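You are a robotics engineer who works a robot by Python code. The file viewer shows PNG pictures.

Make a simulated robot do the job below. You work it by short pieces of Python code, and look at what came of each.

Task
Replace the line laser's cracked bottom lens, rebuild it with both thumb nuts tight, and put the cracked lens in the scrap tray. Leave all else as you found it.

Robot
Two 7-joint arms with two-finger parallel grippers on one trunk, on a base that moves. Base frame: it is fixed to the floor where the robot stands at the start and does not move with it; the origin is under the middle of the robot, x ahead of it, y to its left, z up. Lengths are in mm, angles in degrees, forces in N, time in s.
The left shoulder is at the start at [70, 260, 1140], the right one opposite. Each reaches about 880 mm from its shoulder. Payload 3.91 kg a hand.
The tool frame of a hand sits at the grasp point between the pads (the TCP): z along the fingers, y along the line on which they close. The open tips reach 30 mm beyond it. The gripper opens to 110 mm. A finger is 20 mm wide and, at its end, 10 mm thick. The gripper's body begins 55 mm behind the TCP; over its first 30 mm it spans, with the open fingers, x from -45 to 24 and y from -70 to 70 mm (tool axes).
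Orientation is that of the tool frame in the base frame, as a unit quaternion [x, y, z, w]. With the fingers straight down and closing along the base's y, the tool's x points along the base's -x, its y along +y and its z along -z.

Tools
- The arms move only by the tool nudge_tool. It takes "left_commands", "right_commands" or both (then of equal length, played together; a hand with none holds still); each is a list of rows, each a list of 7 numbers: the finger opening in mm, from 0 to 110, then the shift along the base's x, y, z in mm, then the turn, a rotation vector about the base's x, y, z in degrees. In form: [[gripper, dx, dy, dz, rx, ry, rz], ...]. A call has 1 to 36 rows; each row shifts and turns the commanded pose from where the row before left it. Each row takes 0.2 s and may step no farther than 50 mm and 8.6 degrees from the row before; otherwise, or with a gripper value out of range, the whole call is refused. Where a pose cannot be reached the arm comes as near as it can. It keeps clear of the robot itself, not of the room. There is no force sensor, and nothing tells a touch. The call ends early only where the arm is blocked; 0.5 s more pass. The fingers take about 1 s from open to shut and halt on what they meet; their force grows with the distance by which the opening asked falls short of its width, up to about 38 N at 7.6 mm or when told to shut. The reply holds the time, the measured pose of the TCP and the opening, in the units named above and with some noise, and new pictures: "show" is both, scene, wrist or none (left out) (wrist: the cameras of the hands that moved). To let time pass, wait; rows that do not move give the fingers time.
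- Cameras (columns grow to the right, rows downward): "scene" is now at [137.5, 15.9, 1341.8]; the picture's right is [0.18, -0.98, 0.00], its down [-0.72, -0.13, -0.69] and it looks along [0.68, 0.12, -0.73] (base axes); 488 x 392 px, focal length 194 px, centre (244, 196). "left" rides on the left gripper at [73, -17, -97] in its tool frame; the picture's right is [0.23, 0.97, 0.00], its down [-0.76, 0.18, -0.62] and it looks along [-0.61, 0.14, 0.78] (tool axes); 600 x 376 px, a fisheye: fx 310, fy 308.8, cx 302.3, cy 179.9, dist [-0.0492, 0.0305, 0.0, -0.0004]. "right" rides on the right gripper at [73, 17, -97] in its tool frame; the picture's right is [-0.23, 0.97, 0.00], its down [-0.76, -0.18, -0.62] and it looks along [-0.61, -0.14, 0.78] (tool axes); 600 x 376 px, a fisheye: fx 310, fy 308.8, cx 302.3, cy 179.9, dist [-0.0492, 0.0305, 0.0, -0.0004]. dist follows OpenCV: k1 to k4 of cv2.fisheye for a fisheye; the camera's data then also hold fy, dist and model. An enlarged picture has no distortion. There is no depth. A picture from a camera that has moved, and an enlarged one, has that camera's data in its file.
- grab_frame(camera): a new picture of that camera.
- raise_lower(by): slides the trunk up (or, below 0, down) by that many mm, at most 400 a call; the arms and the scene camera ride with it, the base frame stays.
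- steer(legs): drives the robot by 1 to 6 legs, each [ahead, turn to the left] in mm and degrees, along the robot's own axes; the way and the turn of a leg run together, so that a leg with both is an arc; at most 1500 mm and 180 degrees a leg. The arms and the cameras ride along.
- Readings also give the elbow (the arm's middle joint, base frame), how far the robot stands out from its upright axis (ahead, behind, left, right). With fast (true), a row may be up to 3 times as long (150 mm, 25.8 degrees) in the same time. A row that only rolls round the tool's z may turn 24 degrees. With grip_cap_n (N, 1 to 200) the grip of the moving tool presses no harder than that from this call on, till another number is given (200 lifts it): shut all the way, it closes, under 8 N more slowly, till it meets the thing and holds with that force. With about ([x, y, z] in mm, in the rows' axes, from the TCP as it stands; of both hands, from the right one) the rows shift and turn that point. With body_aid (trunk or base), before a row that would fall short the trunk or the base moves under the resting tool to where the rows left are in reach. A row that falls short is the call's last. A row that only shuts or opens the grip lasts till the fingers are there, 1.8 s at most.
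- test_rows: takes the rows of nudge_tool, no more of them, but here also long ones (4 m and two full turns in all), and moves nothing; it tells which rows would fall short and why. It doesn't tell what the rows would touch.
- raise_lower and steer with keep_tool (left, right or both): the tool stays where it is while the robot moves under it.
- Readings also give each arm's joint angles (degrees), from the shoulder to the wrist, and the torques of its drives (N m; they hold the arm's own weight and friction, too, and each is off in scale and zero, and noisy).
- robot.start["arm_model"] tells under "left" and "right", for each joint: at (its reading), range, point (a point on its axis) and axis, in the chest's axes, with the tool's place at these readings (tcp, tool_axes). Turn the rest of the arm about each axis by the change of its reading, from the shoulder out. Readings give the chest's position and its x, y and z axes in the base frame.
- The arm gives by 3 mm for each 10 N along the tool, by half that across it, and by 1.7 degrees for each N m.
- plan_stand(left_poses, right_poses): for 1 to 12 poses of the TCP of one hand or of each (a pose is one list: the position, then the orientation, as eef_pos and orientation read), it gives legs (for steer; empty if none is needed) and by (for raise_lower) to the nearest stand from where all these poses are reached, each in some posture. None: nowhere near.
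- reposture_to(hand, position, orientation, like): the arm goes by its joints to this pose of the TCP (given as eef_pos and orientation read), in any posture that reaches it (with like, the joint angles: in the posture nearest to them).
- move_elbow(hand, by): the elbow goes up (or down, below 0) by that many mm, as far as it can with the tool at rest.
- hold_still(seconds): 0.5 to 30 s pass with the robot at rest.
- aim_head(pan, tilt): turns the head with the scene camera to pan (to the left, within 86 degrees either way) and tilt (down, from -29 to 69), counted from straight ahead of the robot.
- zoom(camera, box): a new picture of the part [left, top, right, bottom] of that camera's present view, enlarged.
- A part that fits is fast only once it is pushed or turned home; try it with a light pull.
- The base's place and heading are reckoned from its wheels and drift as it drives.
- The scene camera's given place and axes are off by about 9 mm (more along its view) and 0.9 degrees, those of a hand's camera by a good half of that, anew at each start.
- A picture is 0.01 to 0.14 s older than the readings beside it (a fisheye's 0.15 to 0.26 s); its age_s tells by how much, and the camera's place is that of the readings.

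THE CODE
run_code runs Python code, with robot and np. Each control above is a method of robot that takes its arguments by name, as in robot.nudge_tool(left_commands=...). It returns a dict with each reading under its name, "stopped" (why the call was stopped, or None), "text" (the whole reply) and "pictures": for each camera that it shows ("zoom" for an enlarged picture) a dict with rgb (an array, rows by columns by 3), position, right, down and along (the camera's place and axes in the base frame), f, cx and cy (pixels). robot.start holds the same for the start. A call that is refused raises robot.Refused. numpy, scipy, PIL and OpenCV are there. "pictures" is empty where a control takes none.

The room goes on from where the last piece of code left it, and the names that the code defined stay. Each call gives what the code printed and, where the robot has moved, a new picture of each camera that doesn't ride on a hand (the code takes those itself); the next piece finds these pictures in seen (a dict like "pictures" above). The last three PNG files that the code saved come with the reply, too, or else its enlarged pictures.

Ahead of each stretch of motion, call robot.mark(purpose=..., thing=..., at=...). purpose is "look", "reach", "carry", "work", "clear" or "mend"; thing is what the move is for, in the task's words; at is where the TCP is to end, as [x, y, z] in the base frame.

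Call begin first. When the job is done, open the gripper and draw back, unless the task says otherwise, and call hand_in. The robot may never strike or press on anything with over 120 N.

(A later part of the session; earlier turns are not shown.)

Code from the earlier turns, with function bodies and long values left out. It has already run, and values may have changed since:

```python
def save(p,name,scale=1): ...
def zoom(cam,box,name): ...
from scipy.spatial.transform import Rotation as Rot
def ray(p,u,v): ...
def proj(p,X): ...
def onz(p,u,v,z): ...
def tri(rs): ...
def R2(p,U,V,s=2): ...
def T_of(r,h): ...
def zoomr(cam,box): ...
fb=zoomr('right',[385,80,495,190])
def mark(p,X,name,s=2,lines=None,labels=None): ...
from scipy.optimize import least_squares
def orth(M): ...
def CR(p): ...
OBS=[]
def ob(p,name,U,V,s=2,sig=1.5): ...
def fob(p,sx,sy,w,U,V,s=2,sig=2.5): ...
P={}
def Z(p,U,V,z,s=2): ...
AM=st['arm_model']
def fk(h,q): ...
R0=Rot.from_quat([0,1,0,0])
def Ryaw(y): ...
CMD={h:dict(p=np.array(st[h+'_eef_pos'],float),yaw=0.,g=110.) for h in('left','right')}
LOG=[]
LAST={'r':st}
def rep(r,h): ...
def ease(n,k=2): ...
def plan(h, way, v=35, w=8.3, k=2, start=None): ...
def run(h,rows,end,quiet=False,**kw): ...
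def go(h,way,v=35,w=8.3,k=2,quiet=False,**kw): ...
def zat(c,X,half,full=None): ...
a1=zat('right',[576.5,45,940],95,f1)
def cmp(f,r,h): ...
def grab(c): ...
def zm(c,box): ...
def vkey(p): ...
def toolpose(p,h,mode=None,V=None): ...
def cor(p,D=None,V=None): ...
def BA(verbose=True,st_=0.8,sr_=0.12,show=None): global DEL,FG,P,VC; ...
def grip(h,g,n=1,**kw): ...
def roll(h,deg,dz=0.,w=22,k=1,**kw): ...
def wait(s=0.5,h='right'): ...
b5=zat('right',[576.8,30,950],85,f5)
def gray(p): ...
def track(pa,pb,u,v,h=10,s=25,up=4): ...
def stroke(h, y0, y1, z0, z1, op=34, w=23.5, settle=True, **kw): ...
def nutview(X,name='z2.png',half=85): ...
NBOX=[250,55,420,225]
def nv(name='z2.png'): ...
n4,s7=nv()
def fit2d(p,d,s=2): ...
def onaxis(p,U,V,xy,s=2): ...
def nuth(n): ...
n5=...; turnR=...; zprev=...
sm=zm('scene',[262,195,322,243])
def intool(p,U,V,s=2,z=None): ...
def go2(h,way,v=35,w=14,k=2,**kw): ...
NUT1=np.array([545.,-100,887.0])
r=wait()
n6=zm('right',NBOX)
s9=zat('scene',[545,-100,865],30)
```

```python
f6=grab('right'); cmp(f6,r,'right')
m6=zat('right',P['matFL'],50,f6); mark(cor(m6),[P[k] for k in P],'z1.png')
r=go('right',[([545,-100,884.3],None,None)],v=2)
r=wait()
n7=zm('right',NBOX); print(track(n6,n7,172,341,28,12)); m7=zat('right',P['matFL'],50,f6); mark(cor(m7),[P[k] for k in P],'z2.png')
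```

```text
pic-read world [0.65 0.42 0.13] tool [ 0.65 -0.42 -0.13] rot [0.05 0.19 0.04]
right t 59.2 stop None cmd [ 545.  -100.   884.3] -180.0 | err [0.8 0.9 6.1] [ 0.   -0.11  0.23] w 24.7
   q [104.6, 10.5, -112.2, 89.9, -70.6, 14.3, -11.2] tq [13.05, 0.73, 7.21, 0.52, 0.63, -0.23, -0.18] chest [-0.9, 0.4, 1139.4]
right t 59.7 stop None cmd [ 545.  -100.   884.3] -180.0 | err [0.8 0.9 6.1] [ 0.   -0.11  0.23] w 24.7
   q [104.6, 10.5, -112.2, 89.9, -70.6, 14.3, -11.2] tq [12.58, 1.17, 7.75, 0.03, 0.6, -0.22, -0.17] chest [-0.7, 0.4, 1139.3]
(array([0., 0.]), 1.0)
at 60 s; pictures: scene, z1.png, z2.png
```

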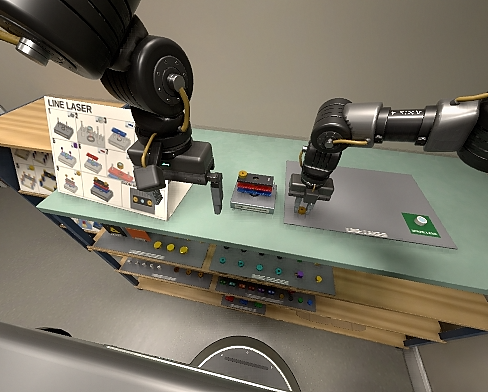

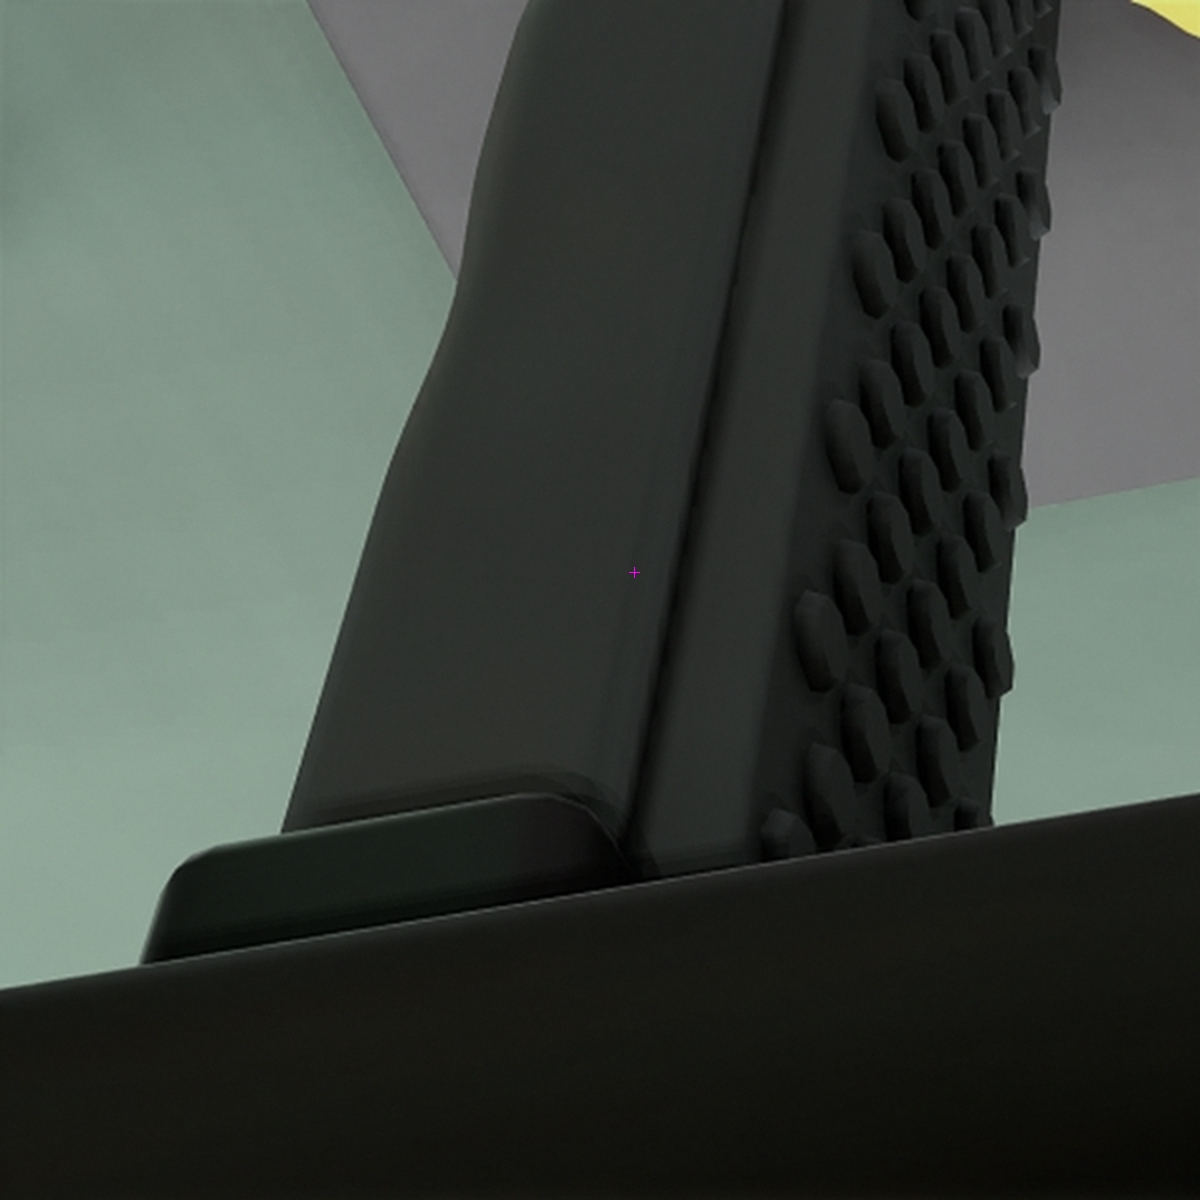

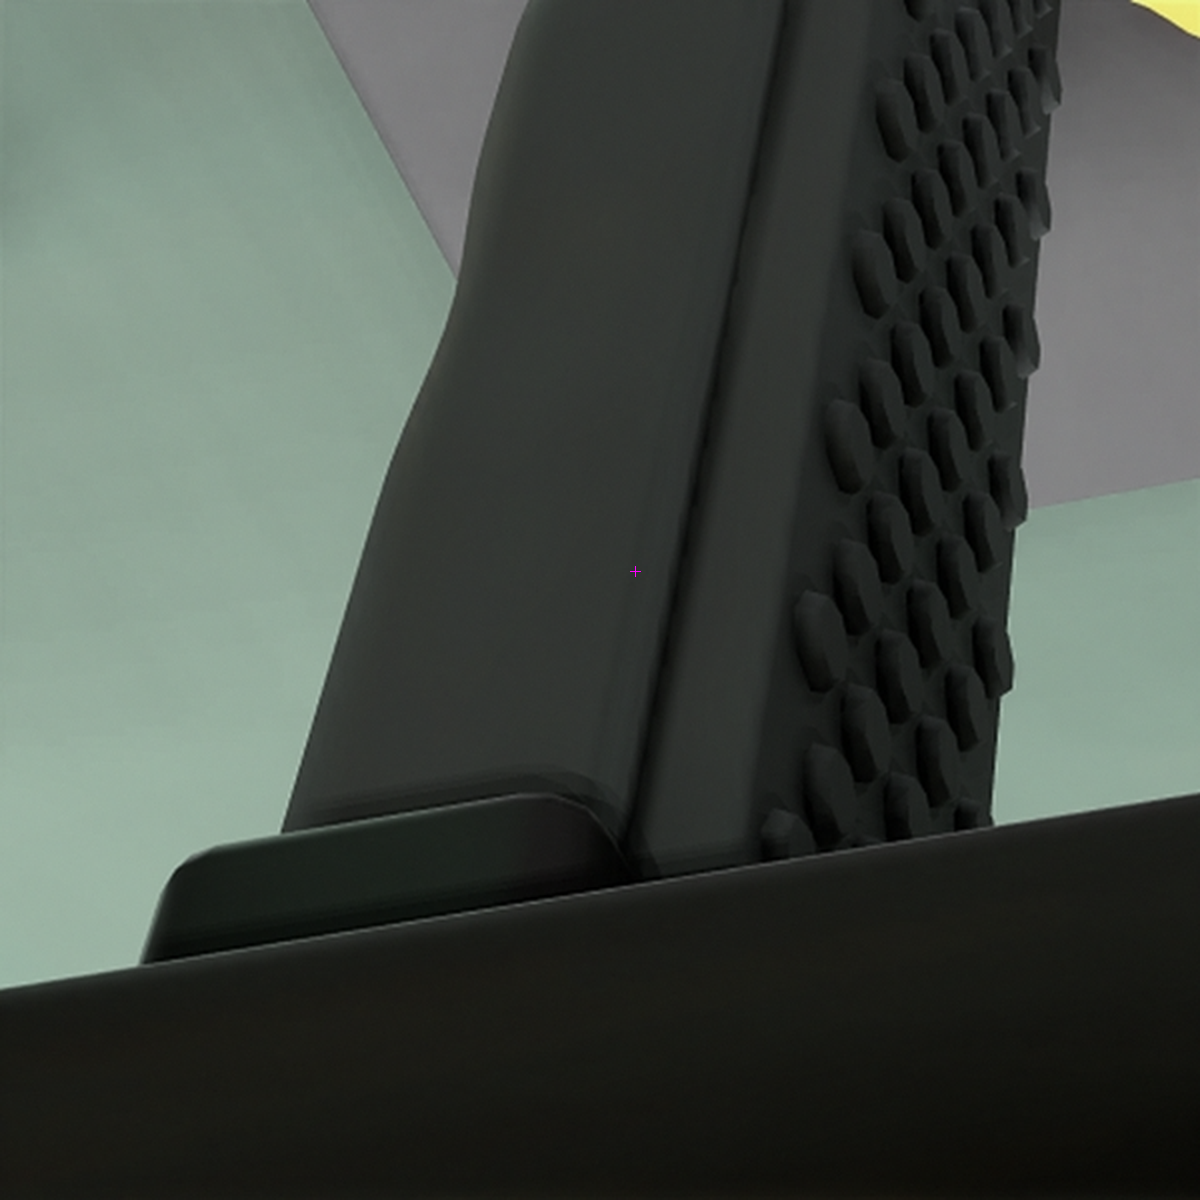

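```python
lob=[(31,470),(66,368),(128,357),(188,371),(241,421),(273,489),(271,553),(240,592),(178,603),(113,583),(58,534),(33,410)]
c=Z(a1,153,485.5,959.6); L=np.array([Z(a1,u,v,959.6)-c for u,v in lob]); ang=np.degrees(np.arctan2(L[:,1],L[:,0])); la_=np.degrees(np.angle(np.exp(1j*np.radians(ang*12)).mean()))/12
print('lobe r',np.hypot(L[:,0],L[:,1]).mean(),'ang',la_)
# tool y points at 90+yaw; flats want 90+yaw = lobe+15 (mod 30)
yL=la_+15-90
while yL>-340: yL-=30
if yL<-362: yL+=30
print('yaw',yL)
robot.mark(purpose='clear',thing='right thumb nut',at=[545,-100,930])
rows,e=plan('right',[([545,-100,887.5],None,None)],v=4); e['g']=38
r=run('right',rows+[[38,0,0,0,0,0,0]],e)
n8=zm('right',NBOX); print('nut shift',track(n7,n8,172,341,28,22))
robot.mark(purpose='reach',thing='left thumb nut',at=[576.6,95.9,977.5])
r=go('right',[([545,-100,915],-185,None),([552,-70,1000],-230,None),([570,30,1015],-290,None),([576.6,95.9,1004],yL,None)],v=[20,35,35,35])
r=wait()
f7=grab('right'); cmp(f7,r,'right'); a7=zat('right',[577,65,950],90,f7); mark(cor(a7),[P[k] for k in P],'z2.png')
s9=zat('scene',[545,-100,865],30); save(s9,'z3.png',2)
```

```text
lobe r 13.063940606417761 ang 13.344409055401888
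yaw -361.6555909445981
right t 60.6 stop None cmd [ 545.  -100.   887.5] -180.0 | err [0.1 2.6 2.4] [ 0.   -0.11  0.23] w 38.4
   q [104.5, 10.5, -112.2, 90.2, -70.6, 14.1, -10.8] tq [15.67, 1.44, 10.66, -0.09, 0.14, -0.01, -0.17] chest [1.0, 0.3, 1140.0]
nut shift (array([-1.5,  1. ]), 1.0)
right t 65.2 stop None cmd [ 576.6   95.9 1004. ] -361.7 | err [ -0.5 -21.7   4.6] [ 0.    0.23 23.56] w 38.4
   q [117.1, -22.4, -125.0, 49.7, -70.4, 48.2, 140.7] tq [14.54, 8.04, 4.75, -3.94, 0.33, -0.14, -0.21] chest [1.1, -0.7, 1141.7]
right t 65.7 stop None cmd [ 576.6   95.9 1004. ] -361.7 | err [ -0.3 -21.8   4.4] [ 0.    0.23 23.67] w 38.4
   q [117.1, -22.3, -124.9, 49.8, -70.4, 48.1, 140.5] tq [15.1, 8.63, 5.01, -3.57, 0.29, -0.11, -0.25] chest [1.3, -0.8, 1141.7]
pic-read world [-0.53  0.73  0.47] tool [ 0.22  0.88 -0.47] rot [ 0.01 -0.19  0.09]
at 66 s; pictures: scene, z2.png, z3.png
```

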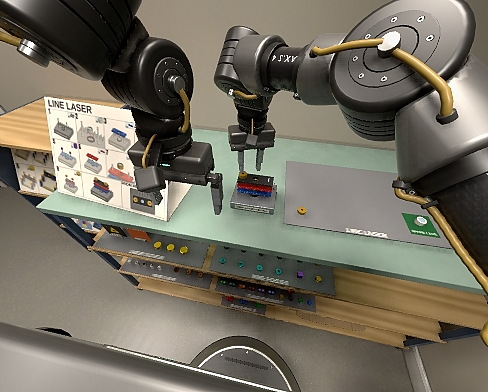

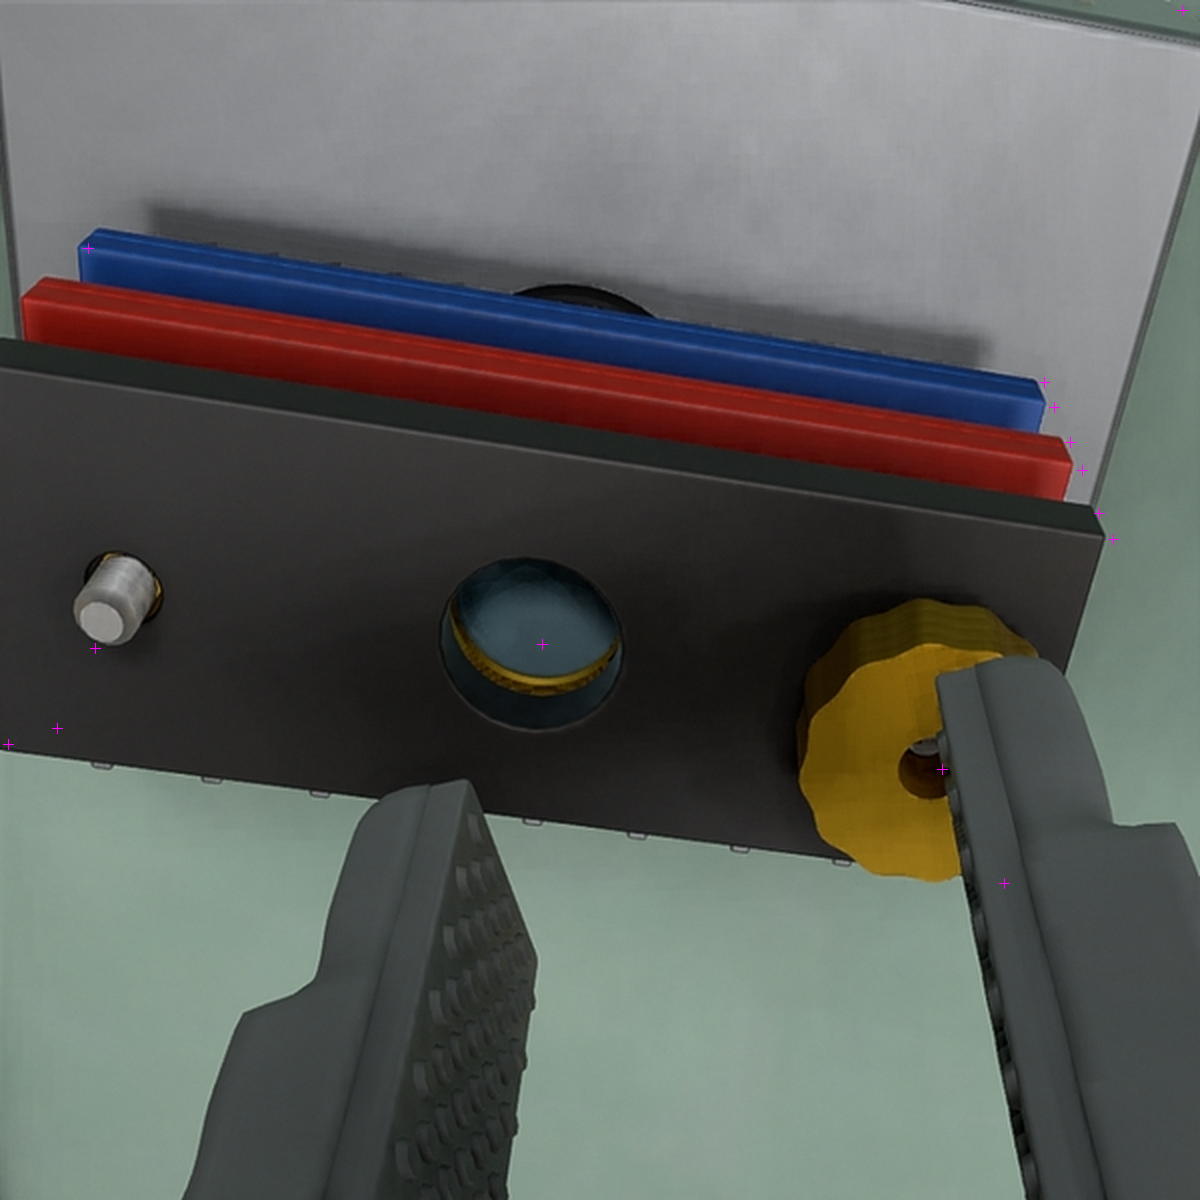

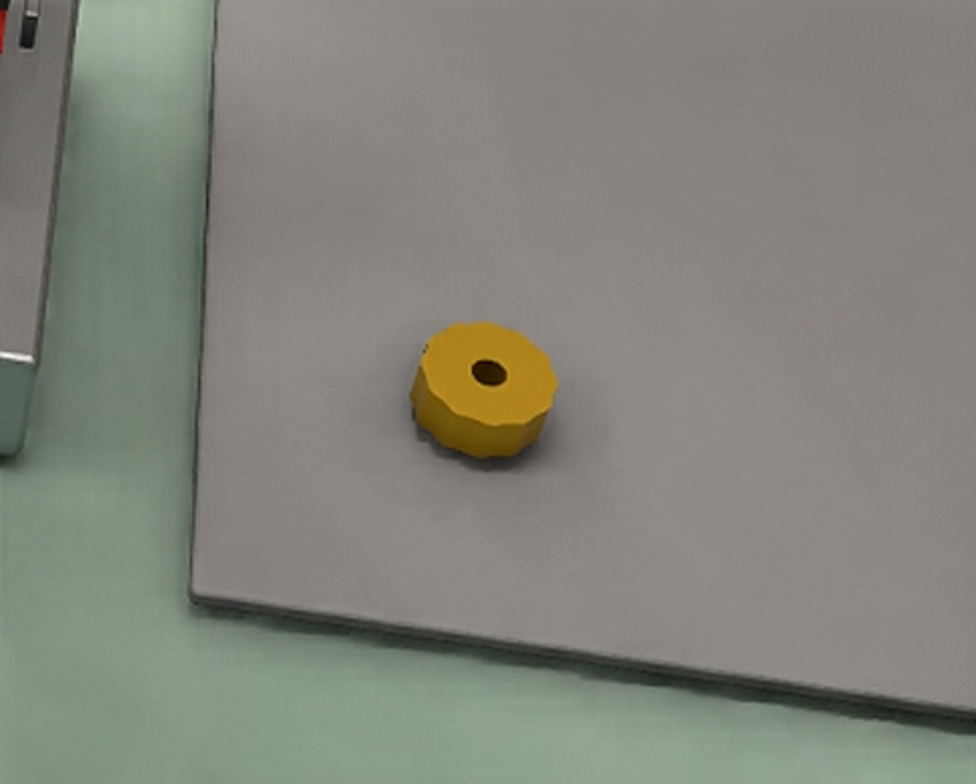

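```python
print(LOG[-1][2]['text'])
print(robot.test_rows(right_commands=[[38,0,21.8,-28,0,0,0]])['text'])
print(robot.test_rows(right_commands=[[38,0,21.8,-28,0,0,0],[38,0,0,0,0,0,150],[38,0,0,0,0,0,150]])['text'])
def ik(h,p,Rm,q0,chest=(0.5,0,1139.5),fix=None):
    lo,hi=np.array(AM[h]['range']).T
    def f(q):
        t,R,pts=fk(h,q); r=np.r_[t+chest-p,5*Rot.from_matrix(R@Rm.T).as_rotvec(degrees=True),0.002*(q-q0)]
        if fix is not None: r=np.r_[r,q[fix[0]]-fix[1]]
        return r
    s=least_squares(f,np.clip(q0,lo+1e-3,hi-1e-3),bounds=(lo,hi)); return s.x,np.linalg.norm(s.fun[:6]),fk(h,s.x)[2][3]+chest
q0=np.array(r['right_joint angles'])
for j3 in (-145,-135,-125,-110,-95,-80,-65,-50,-35,-20):
    q,e,el=ik('right',np.array([577,96,979.]),Ryaw(-330).as_matrix(),q0,fix=(2,j3)); print(q.round(0),round(e,1),el.round(0))
```

```text
t: 65.2
left_eef_pos: [352.7, 161.1, 1085.8]
left_orientation: [-0.001, 1.0, -0.001, 0.0]
left_gripper_width: 109.8
left_joint angles: [149.8, 22.8, -119.7, 135.0, -48.4, 36.4, -158.6]
left_joint torques: [12.18, -0.55, 4.35, -4.38, 0.12, 0.0, -0.08]
left_elbow: [268.1, 379.8, 1448.0]
right_eef_pos: [576.1, 74.2, 1008.6]
right_orientation: [-0.19, 0.982, 0.0, -0.002]
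right_gripper_width: 38.4
right_joint angles: [117.1, -22.4, -125.0, 49.7, -70.4, 48.2, 140.7]
right_joint torques: [14.54, 8.04, 4.75, -3.94, 0.33, -0.14, -0.21]
right_elbow: [383.9, -93.5, 1279.1]
right hand out of reach, approached as far as the arm can: row 22 (row 22: the arm would meet the robot's body; short by 7.0 mm and 7.0 degrees)
right joints allow a turn about the tool's z of: [30.0, 0.0]
trunk travel left (down, up): [-650.0, 290.0]
robot x, y, heading: [2.4, 1.1, 0.1]
stands out: [627.0, 284.0, 460.0, 334.0]
chest position: [1.1, -0.7, 1141.7]
chest axes: [[1.0, 0.0, 0.0001], [0.0, 1.0, -0.0003], [-0.0001, 0.0003, 1.0]]
head pan, tilt: [10.3, 46.7]
right hand would fall short: row 1 (row 1: the arm would meet the robot's body; short by 35.0 mm and 0.0 degrees; no clear posture reaches the last pose from here; it does with the base 100.0 mm ahead and 0.0 to the left; it does with the tool turned by [14.0, 6.0, 0.0] degrees about the base axes; with body_aid the robot looks for a place from which the rows are in reach)
right hand would fall short: row 1, 2, 3 (row 1: the arm would meet the robot's body; short by 35.0 mm and 0.0 degrees; no clear posture reaches the last pose from here; it does with the base 300.0 mm ahead and 0.0 to the left and the trunk moved by -150.0; it does with the tool turned by [9.0, 12.0, 0.0] degrees about the base axes; with body_aid the robot looks for a place from which the rows are in reach)
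[ 121.  -23. -138.   62.  -40.   52.  157.] 10.2 [ 373.  -93. 1297.]
[ 119.  -23. -133.   58.  -51.   50.  149.] 7.9 [ 378.  -91. 1284.]
[ 115.  -23. -126.   52.  -65.   45.  138.] 7.5 [ 385.  -89. 1266.]
[ 109.  -23. -112.   43.  -82.   33.  125.] 9.9 [ 393.  -86. 1239.]
[ 108.  -23. -109.   41.  -84.   29.  123.] 11.0 [ 394.  -85. 1233.]
[ 107.  -21. -105.   45.  -84.   26.  125.] 15.9 [ 400.  -97. 1233.]
[ 107.  -19. -102.   47.  -84.   23.  127.] 20.3 [ 405. -107. 1232.]
[ 106.  -18. -100.   49.  -84.   21.  128.] 24.4 [ 409. -115. 1231.]
[105. -17. -99.  51. -84.  19. 129.] 28.2 [ 412. -121. 1229.]
[105. -16. -97.  52. -84.  17. 129.] 31.8 [ 415. -127. 1226.]
at 66 s; pictures: scene
```

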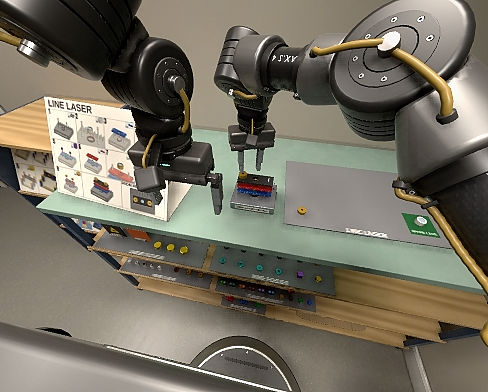

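```python
def yaw_of(r,h,near):
    R=Rot.from_quat(r[h+'_orientation'])*R0.inv(); y=R.as_euler('zyx',degrees=True)[0]; return y+360*round((near-y)/360)
def rebase(h,near=None):
    r=LAST['r']; CMD[h]=dict(p=np.array(r[h+'_eef_pos'],float),yaw=yaw_of(r,h,CMD[h]['yaw'] if near is None else near),g=CMD[h]['g'])
rebase('right'); print(CMD)
def test(h,way):
    c=CMD[h]; p=c['p'];y=c['yaw'];rows=[]
    for q,yy in way:
        n=int(abs(yy-y)//120)+1
        for i in range(n): rows.append([40,*((np.array(q)-p)/n).tolist(),0,0,(yy-y)/n])
        p=np.array(q,float);y=yy
    return robot.test_rows(**{h+'_commands':rows})['text']
for yy in (-270,-90):
    print('R lens',yy,test('right',[([560,-150,1010],yy),([577,57,1000],yy),([577,57,917],yy)]))
q0=np.array(LOG[2][2]['right_joint angles'])
for j3 in (-135,-120,-105):
    q,e,el=ik('right',np.array([577,57,917.]),Ryaw(-270).as_matrix(),q0,fix=(2,j3)); print(q.round(0),round(e,1),el.round(0))
for yy in (0,-20,-30,-40):
    print('L nut',yy,test('left',[([577,96,1020],yy),([577,96,978],yy)]))
for yy in (300,330,350):
    print('L nut',yy,test('left',[([577,96,1020],0),([577,96,978],0),([577,96,978],yy)]))
q0=np.array(r['left_joint angles'])
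for p,yy in (([577,96,979],0),([577,57,928],90),([577,57,1000],90)):
    print(ik('left',np.array(p,float),Ryaw(yy).as_matrix(),np.array([115,0,-115,75,-65,35,-150+yy])))
for j in range(len(LOG)): print(LOG[j][2]['t'],LOG[j][2]['chest position'],LOG[j][2]['left_eef_pos'])
```

```text
{'left': {'p': array([ 351.9,  160.9, 1085. ]), 'yaw': 0.0, 'g': 110.0}, 'right': {'p': array([ 576.3,   74.1, 1008.4]), 'yaw': np.float64(-337.9865858184491), 'g': 38.0}}
R lens -270 every row is in reach
R lens -90 every row is in reach
[ 114.  -19. -135.   64.  -48.   42.   90.] 0.0 [ 400. -116. 1261.]
[ 107.  -17. -120.   57.  -69.   32.   76.] 0.0 [ 414. -124. 1228.]
[ 100.  -17. -105.   48.  -83.   19.   65.] 0.0 [ 420. -124. 1196.]
L nut 0 left hand would fall short: row 1, 2 (row 1: the arm would meet the other arm; short by 155.0 mm and 0.0 degrees; the last pose is in reach with the trunk moved by 250.0 mm; with body_aid the robot looks for a place from which the rows are in reach)
L nut -20 left hand would fall short: row 1, 2 (row 1: joint 3, 7 at its end (1 is at the shoulder); short by 155.0 mm and 13.0 degrees; no clear posture reaches the last pose from here; it does with the base -100.0 mm ahead and 0.0 to the left; it does with the tool turned by [-28.0, 10.0, 0.0] degrees about the base axes; with body_aid the robot looks for a place from which the rows are in reach)
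L nut -30 left hand would fall short: row 1, 2 (row 1: joint 3, 7 at its end (1 is at the shoulder); short by 171.0 mm and 21.0 degrees; no clear posture reaches the last pose from here; it does with the base -100.0 mm ahead and 0.0 to the left and the trunk moved by 150.0; it does with the tool turned by [-26.0, 15.0, 0.0] degrees about the base axes; with body_aid the robot looks for a place from which the rows are in reach)
L nut -40 left hand would fall short: row 1, 2 (row 1: joint 7 at its end (1 is at the shoulder); short by 190.0 mm and 31.0 degrees; no clear posture reaches the last pose from here; it does with the base -100.0 mm ahead and 0.0 to the left and the trunk moved by 150.0; it does with the tool turned by [-23.0, 19.0, 0.0] degrees about the base axes; with body_aid the robot looks for a place from which the rows are in reach)
L nut 300 left hand would fall short: row 1, 2, 3, 4, 5 (row 1: the arm would meet the other arm; short by 155.0 mm and 0.0 degrees; the last pose is in reach with the trunk moved by 250.0 mm; with body_aid the robot looks for a place from which the rows are in reach)
L nut 330 left hand would fall short: row 1, 2, 3, 4, 5 (row 1: the arm would meet the other arm; short by 155.0 mm and 0.0 degrees; no clear posture reaches the last pose from here; it does with the base -100.0 mm ahead and 0.0 to the left and the trunk moved by 150.0; it does with the tool turned by [-26.0, 15.0, 0.0] degrees about the base axes; with body_aid the robot looks for a place from which the rows are in reach)
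L nut 350 left hand would fall short: row 1, 2, 3, 4, 5 (row 1: the arm would meet the other arm; short by 155.0 mm and 0.0 degrees; the last pose is in reach with the trunk moved by -300.0 mm; with body_aid the robot looks for a place from which the rows are in reach)
(array([ 130.59,   -3.1 , -147.  ,   91.43,  -29.24,   38.1 , -172.  ]), np.float64(19.404016054223643), array([ 373.45,  222.85, 1365.1 ]))
(array([ 114.96,   -0.86, -127.81,   80.78,  -55.7 ,   30.43,  -97.45]), np.float64(4.006794139978274e-05), array([ 421.  ,  229.95, 1281.87]))
(array([ 122.4 ,   -1.04, -126.89,   79.54,  -58.59,   38.35,  -99.35]), np.float64(5.256548658890941e-05), array([ 399.32,  228.49, 1326.38]))
4.6 [0.4, 1.3, 1138.9] [352.1, 161.0, 1084.8]
8.3 [0.4, 1.3, 1138.9] [352.1, 161.1, 1084.8]
11.1 [0.2, 1.4, 1139.4] [351.8, 161.2, 1084.9]
12.3 [0.3, 1.1, 1139.4] [352.0, 160.9, 1084.9]
13.5 [-0.1, 1.2, 1139.3] [351.6, 161.0, 1085.1]
16.8 [0.4, 1.1, 1139.5] [352.1, 160.9, 1084.8]
25.4 [0.7, -1.0, 1139.5] [352.6, 159.9, 1086.3]
25.7 [0.6, -0.8, 1139.6] [352.6, 160.1, 1086.3]
34.2 [0.9, 0.3, 1140.1] [352.5, 160.1, 1086.1]
34.8 [0.7, 0.2, 1140.1] [352.3, 160.0, 1086.4]
43.5 [0.1, -0.9, 1139.2] [352.2, 160.3, 1086.3]
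52.6 [0.7, -0.9, 1140.8] [352.1, 161.2, 1086.1]
58.0 [-0.4, 0.3, 1139.4] [351.4, 161.5, 1086.8]
59.2 [-0.9, 0.4, 1139.4] [350.9, 161.6, 1086.8]
60.6 [1.0, 0.3, 1140.0] [353.0, 161.0, 1085.9]
65.2 [1.1, -0.7, 1141.7] [352.7, 161.1, 1085.8]
at 66 s; pictures: scene
```

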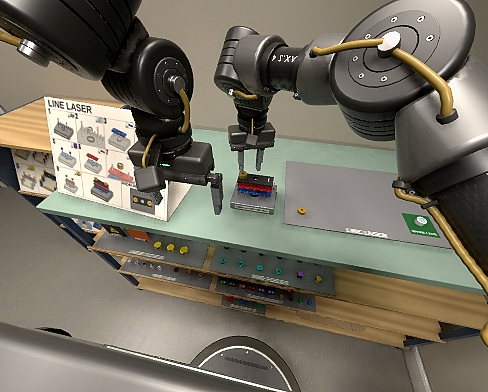

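```python
def chk(r):
    bad=[l for l in r['text'].split('\n') if 'reach' in l or 'block' in l or 'short' in l or 'stop' in l]
    if bad or r['stopped']: print('!!!',r['stopped'],bad); return True
    return False
def run(h,rows,end,quiet=False,**kw):
    bad=False
    for i in range(0,len(rows),36):
        r=robot.nudge_tool(**{h+'_commands':rows[i:i+36]},**kw)
        if chk(r): bad=True; break
    CMD[h]=end; LOG.append((h,dict(end),{k:v for k,v in r.items() if k!='pictures'})); LAST['r']=r
    if not quiet or bad: rep(r,h)
    if bad: raise RuntimeError('fell short')
    return r
def run2(L,Rr,**kw):
    (a,ea),(b,eb)=L,Rr; n=max(len(a),len(b))
    a=a+[[a[-1][0],0,0,0,0,0,0]]*(n-len(a)); b=b+[[b[-1][0],0,0,0,0,0,0]]*(n-len(b)); bad=False
    for i in range(0,n,36):
        r=robot.nudge_tool(left_commands=a[i:i+36],right_commands=b[i:i+36],**kw)
        if chk(r): bad=True;break
    CMD['left']=ea;CMD['right']=eb;LOG.append(('both',None,{k:v for k,v in r.items() if k!='pictures'}));LAST['r']=r
    rep(r,'left');rep(r,'right')
    if bad: raise RuntimeError('fell short')
    return r
# settled right view of the laser
for n,(U,V) in dict(hole=(531.5,644),blackTFL=(1105,537),blackBFL=(1091,507),redTFL=(1073,464),redBFL=(1062,438),blueTFL=(1045,402),blueBFL=(1036,380),blueTFR=(78,246)).items(): pass
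robot.mark(purpose='reach',thing='left thumb nut',at=[577,96,978])
r=run2(plan('left',[([450,150,1070],12,80),([577,96,1022],28.3,44)],v=26),plan('right',[([545,-190,1015],-330,36)],v=36))
r=wait(h='left')
g1=grab('left'); cmp(g1,r,'left'); c1=zat('left',[577,60,940],105,g1); mark(cor(c1),[P[k] for k in P],'z2.png'); save(g1,'z1.png',2)
g2=grab('right'); save(g2,'z3.png',2)
```

```text
left t 68.9 stop None cmd [ 577.   96. 1022.] 28.3 | err [-0.1 -0.5  2.4] [ 0.14 -0.08  0.05] w 44.3
   q [127.7, 2.3, -132.4, 83.6, -53.6, 41.6, -161.0] tq [21.99, 2.4, 4.42, -4.68, 0.08, 0.05, -0.12] chest [1.2, -1.0, 1139.3]
right t 68.9 stop None cmd [ 545. -190. 1015.] -330.0 | err [0.1 0.5 0.6] [ 0.08  0.14 -0.09] w 36.6
   q [123.3, 20.6, -119.1, 96.3, -70.5, 29.2, 132.8] tq [14.61, -0.4, 9.36, -1.95, 0.3, 0.0, -0.21] chest [1.2, -1.0, 1139.3]
left t 69.4 stop None cmd [ 577.   96. 1022.] 28.3 | err [-0.2 -0.6  2.5] [ 0.14 -0.08  0.05] w 44.3
   q [127.7, 2.3, -132.4, 83.6, -53.6, 41.6, -161.0] tq [21.76, 3.05, 4.63, -4.8, 0.12, 0.01, -0.08] chest [1.1, -0.9, 1139.3]
pic-read world [-0.18 -0.44 -0.17] tool [ 0.37 -0.3   0.17] rot [ 0.05  0.1  -0.1 ]
at 69 s; pictures: scene, z2.png, z1.png, z3.png
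```

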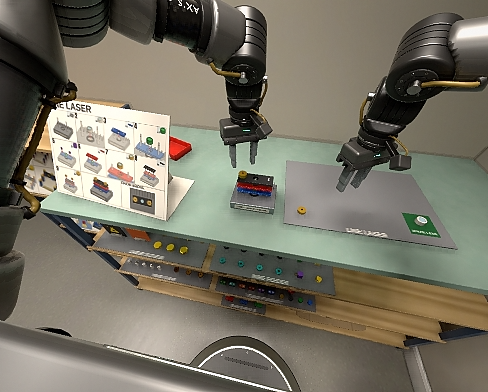

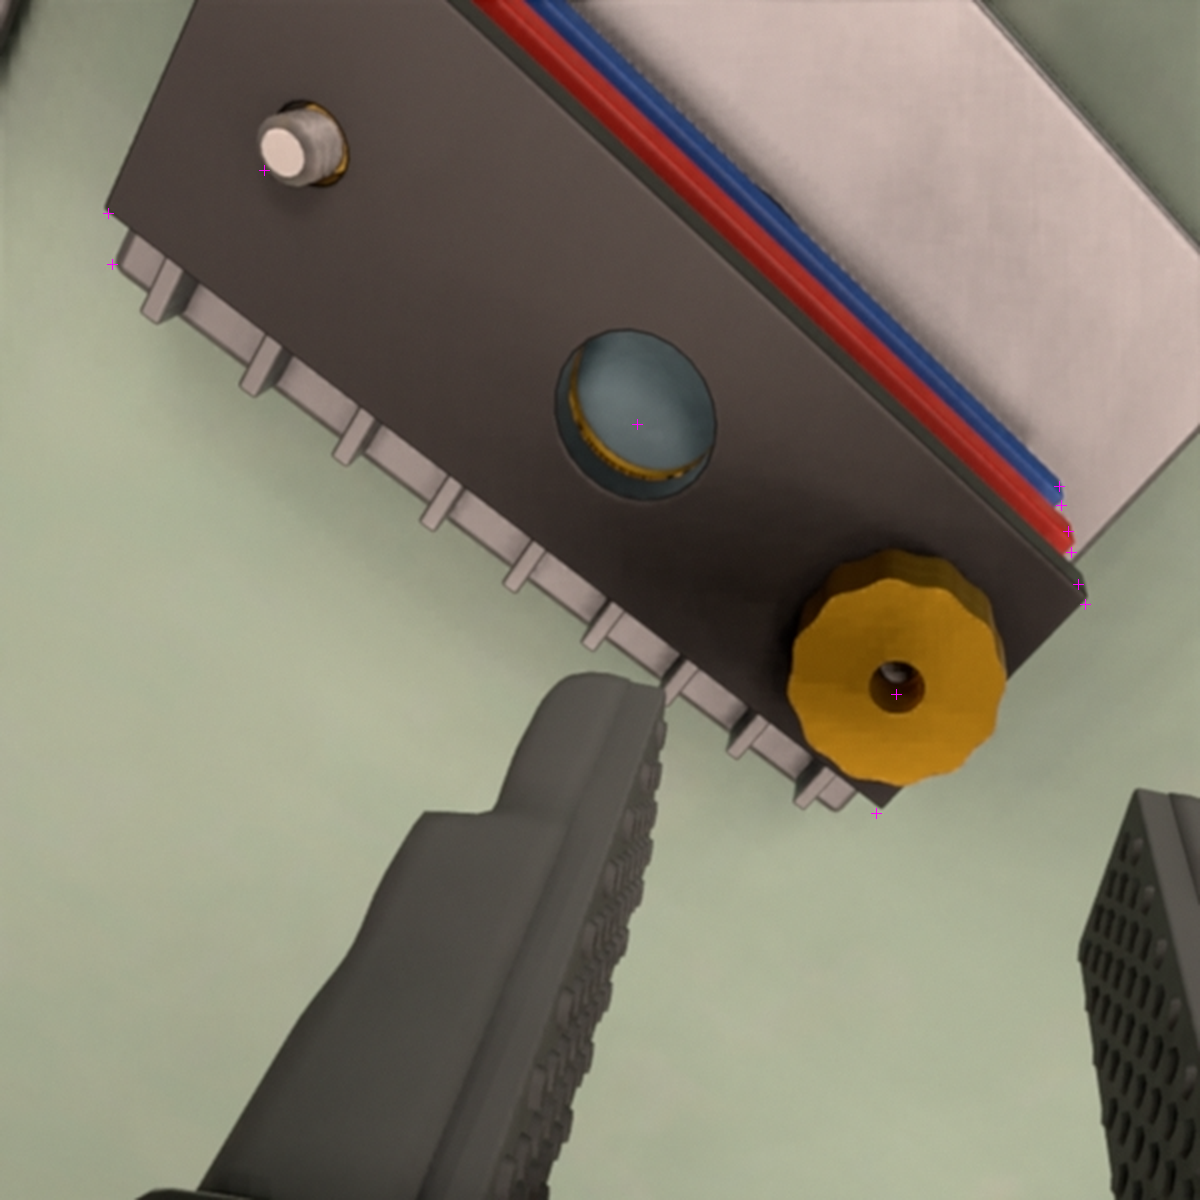

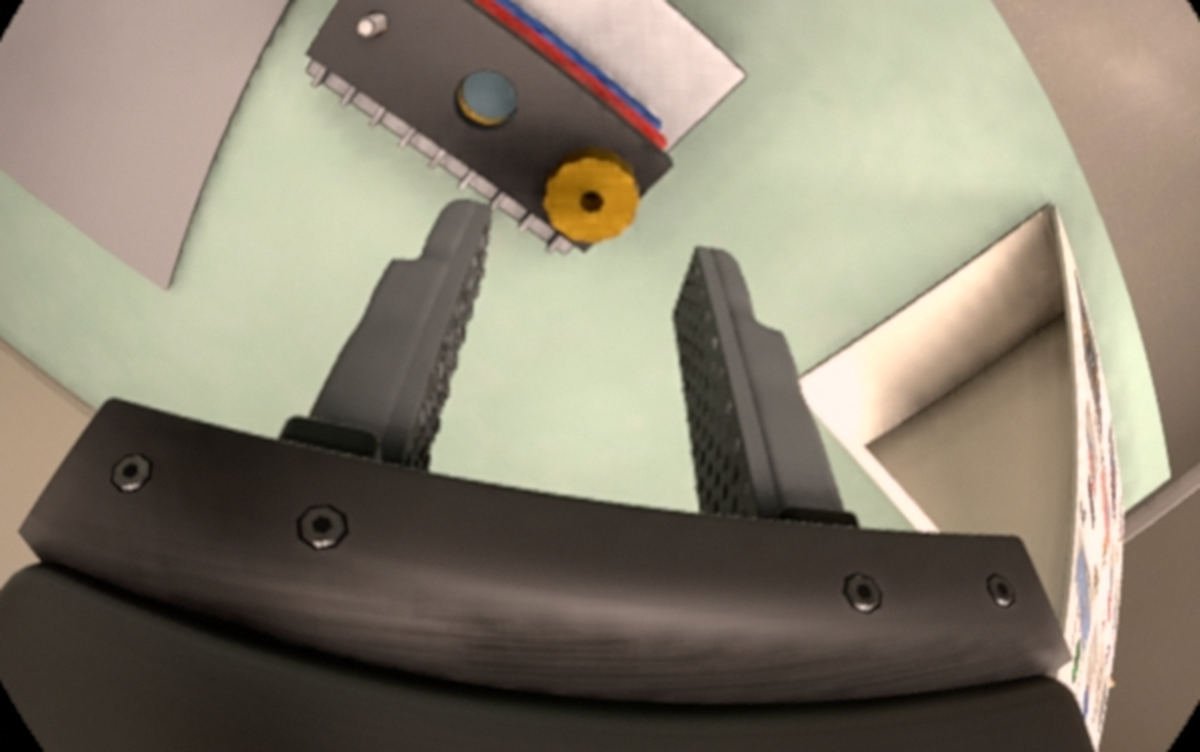

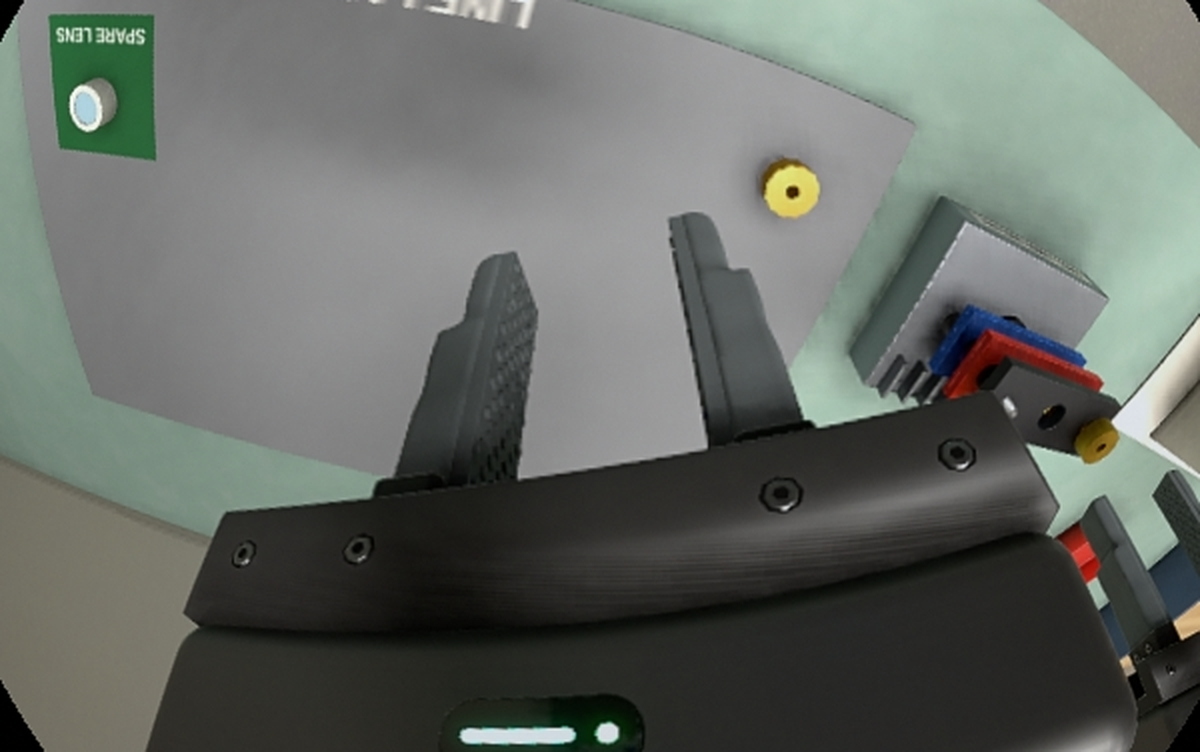

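```python
zs=zm('scene',[115,115,175,163]); save(zs,'z1.png',2)
zs=zm('scene',[110,150,185,222]); save(zs,'z2.png',2)
e1=zm('right',[455,140,545,230]); save(e1,'z3.png',2)
```

```text
at 69 s; pictures: z1.png, z2.png, z3.png
```

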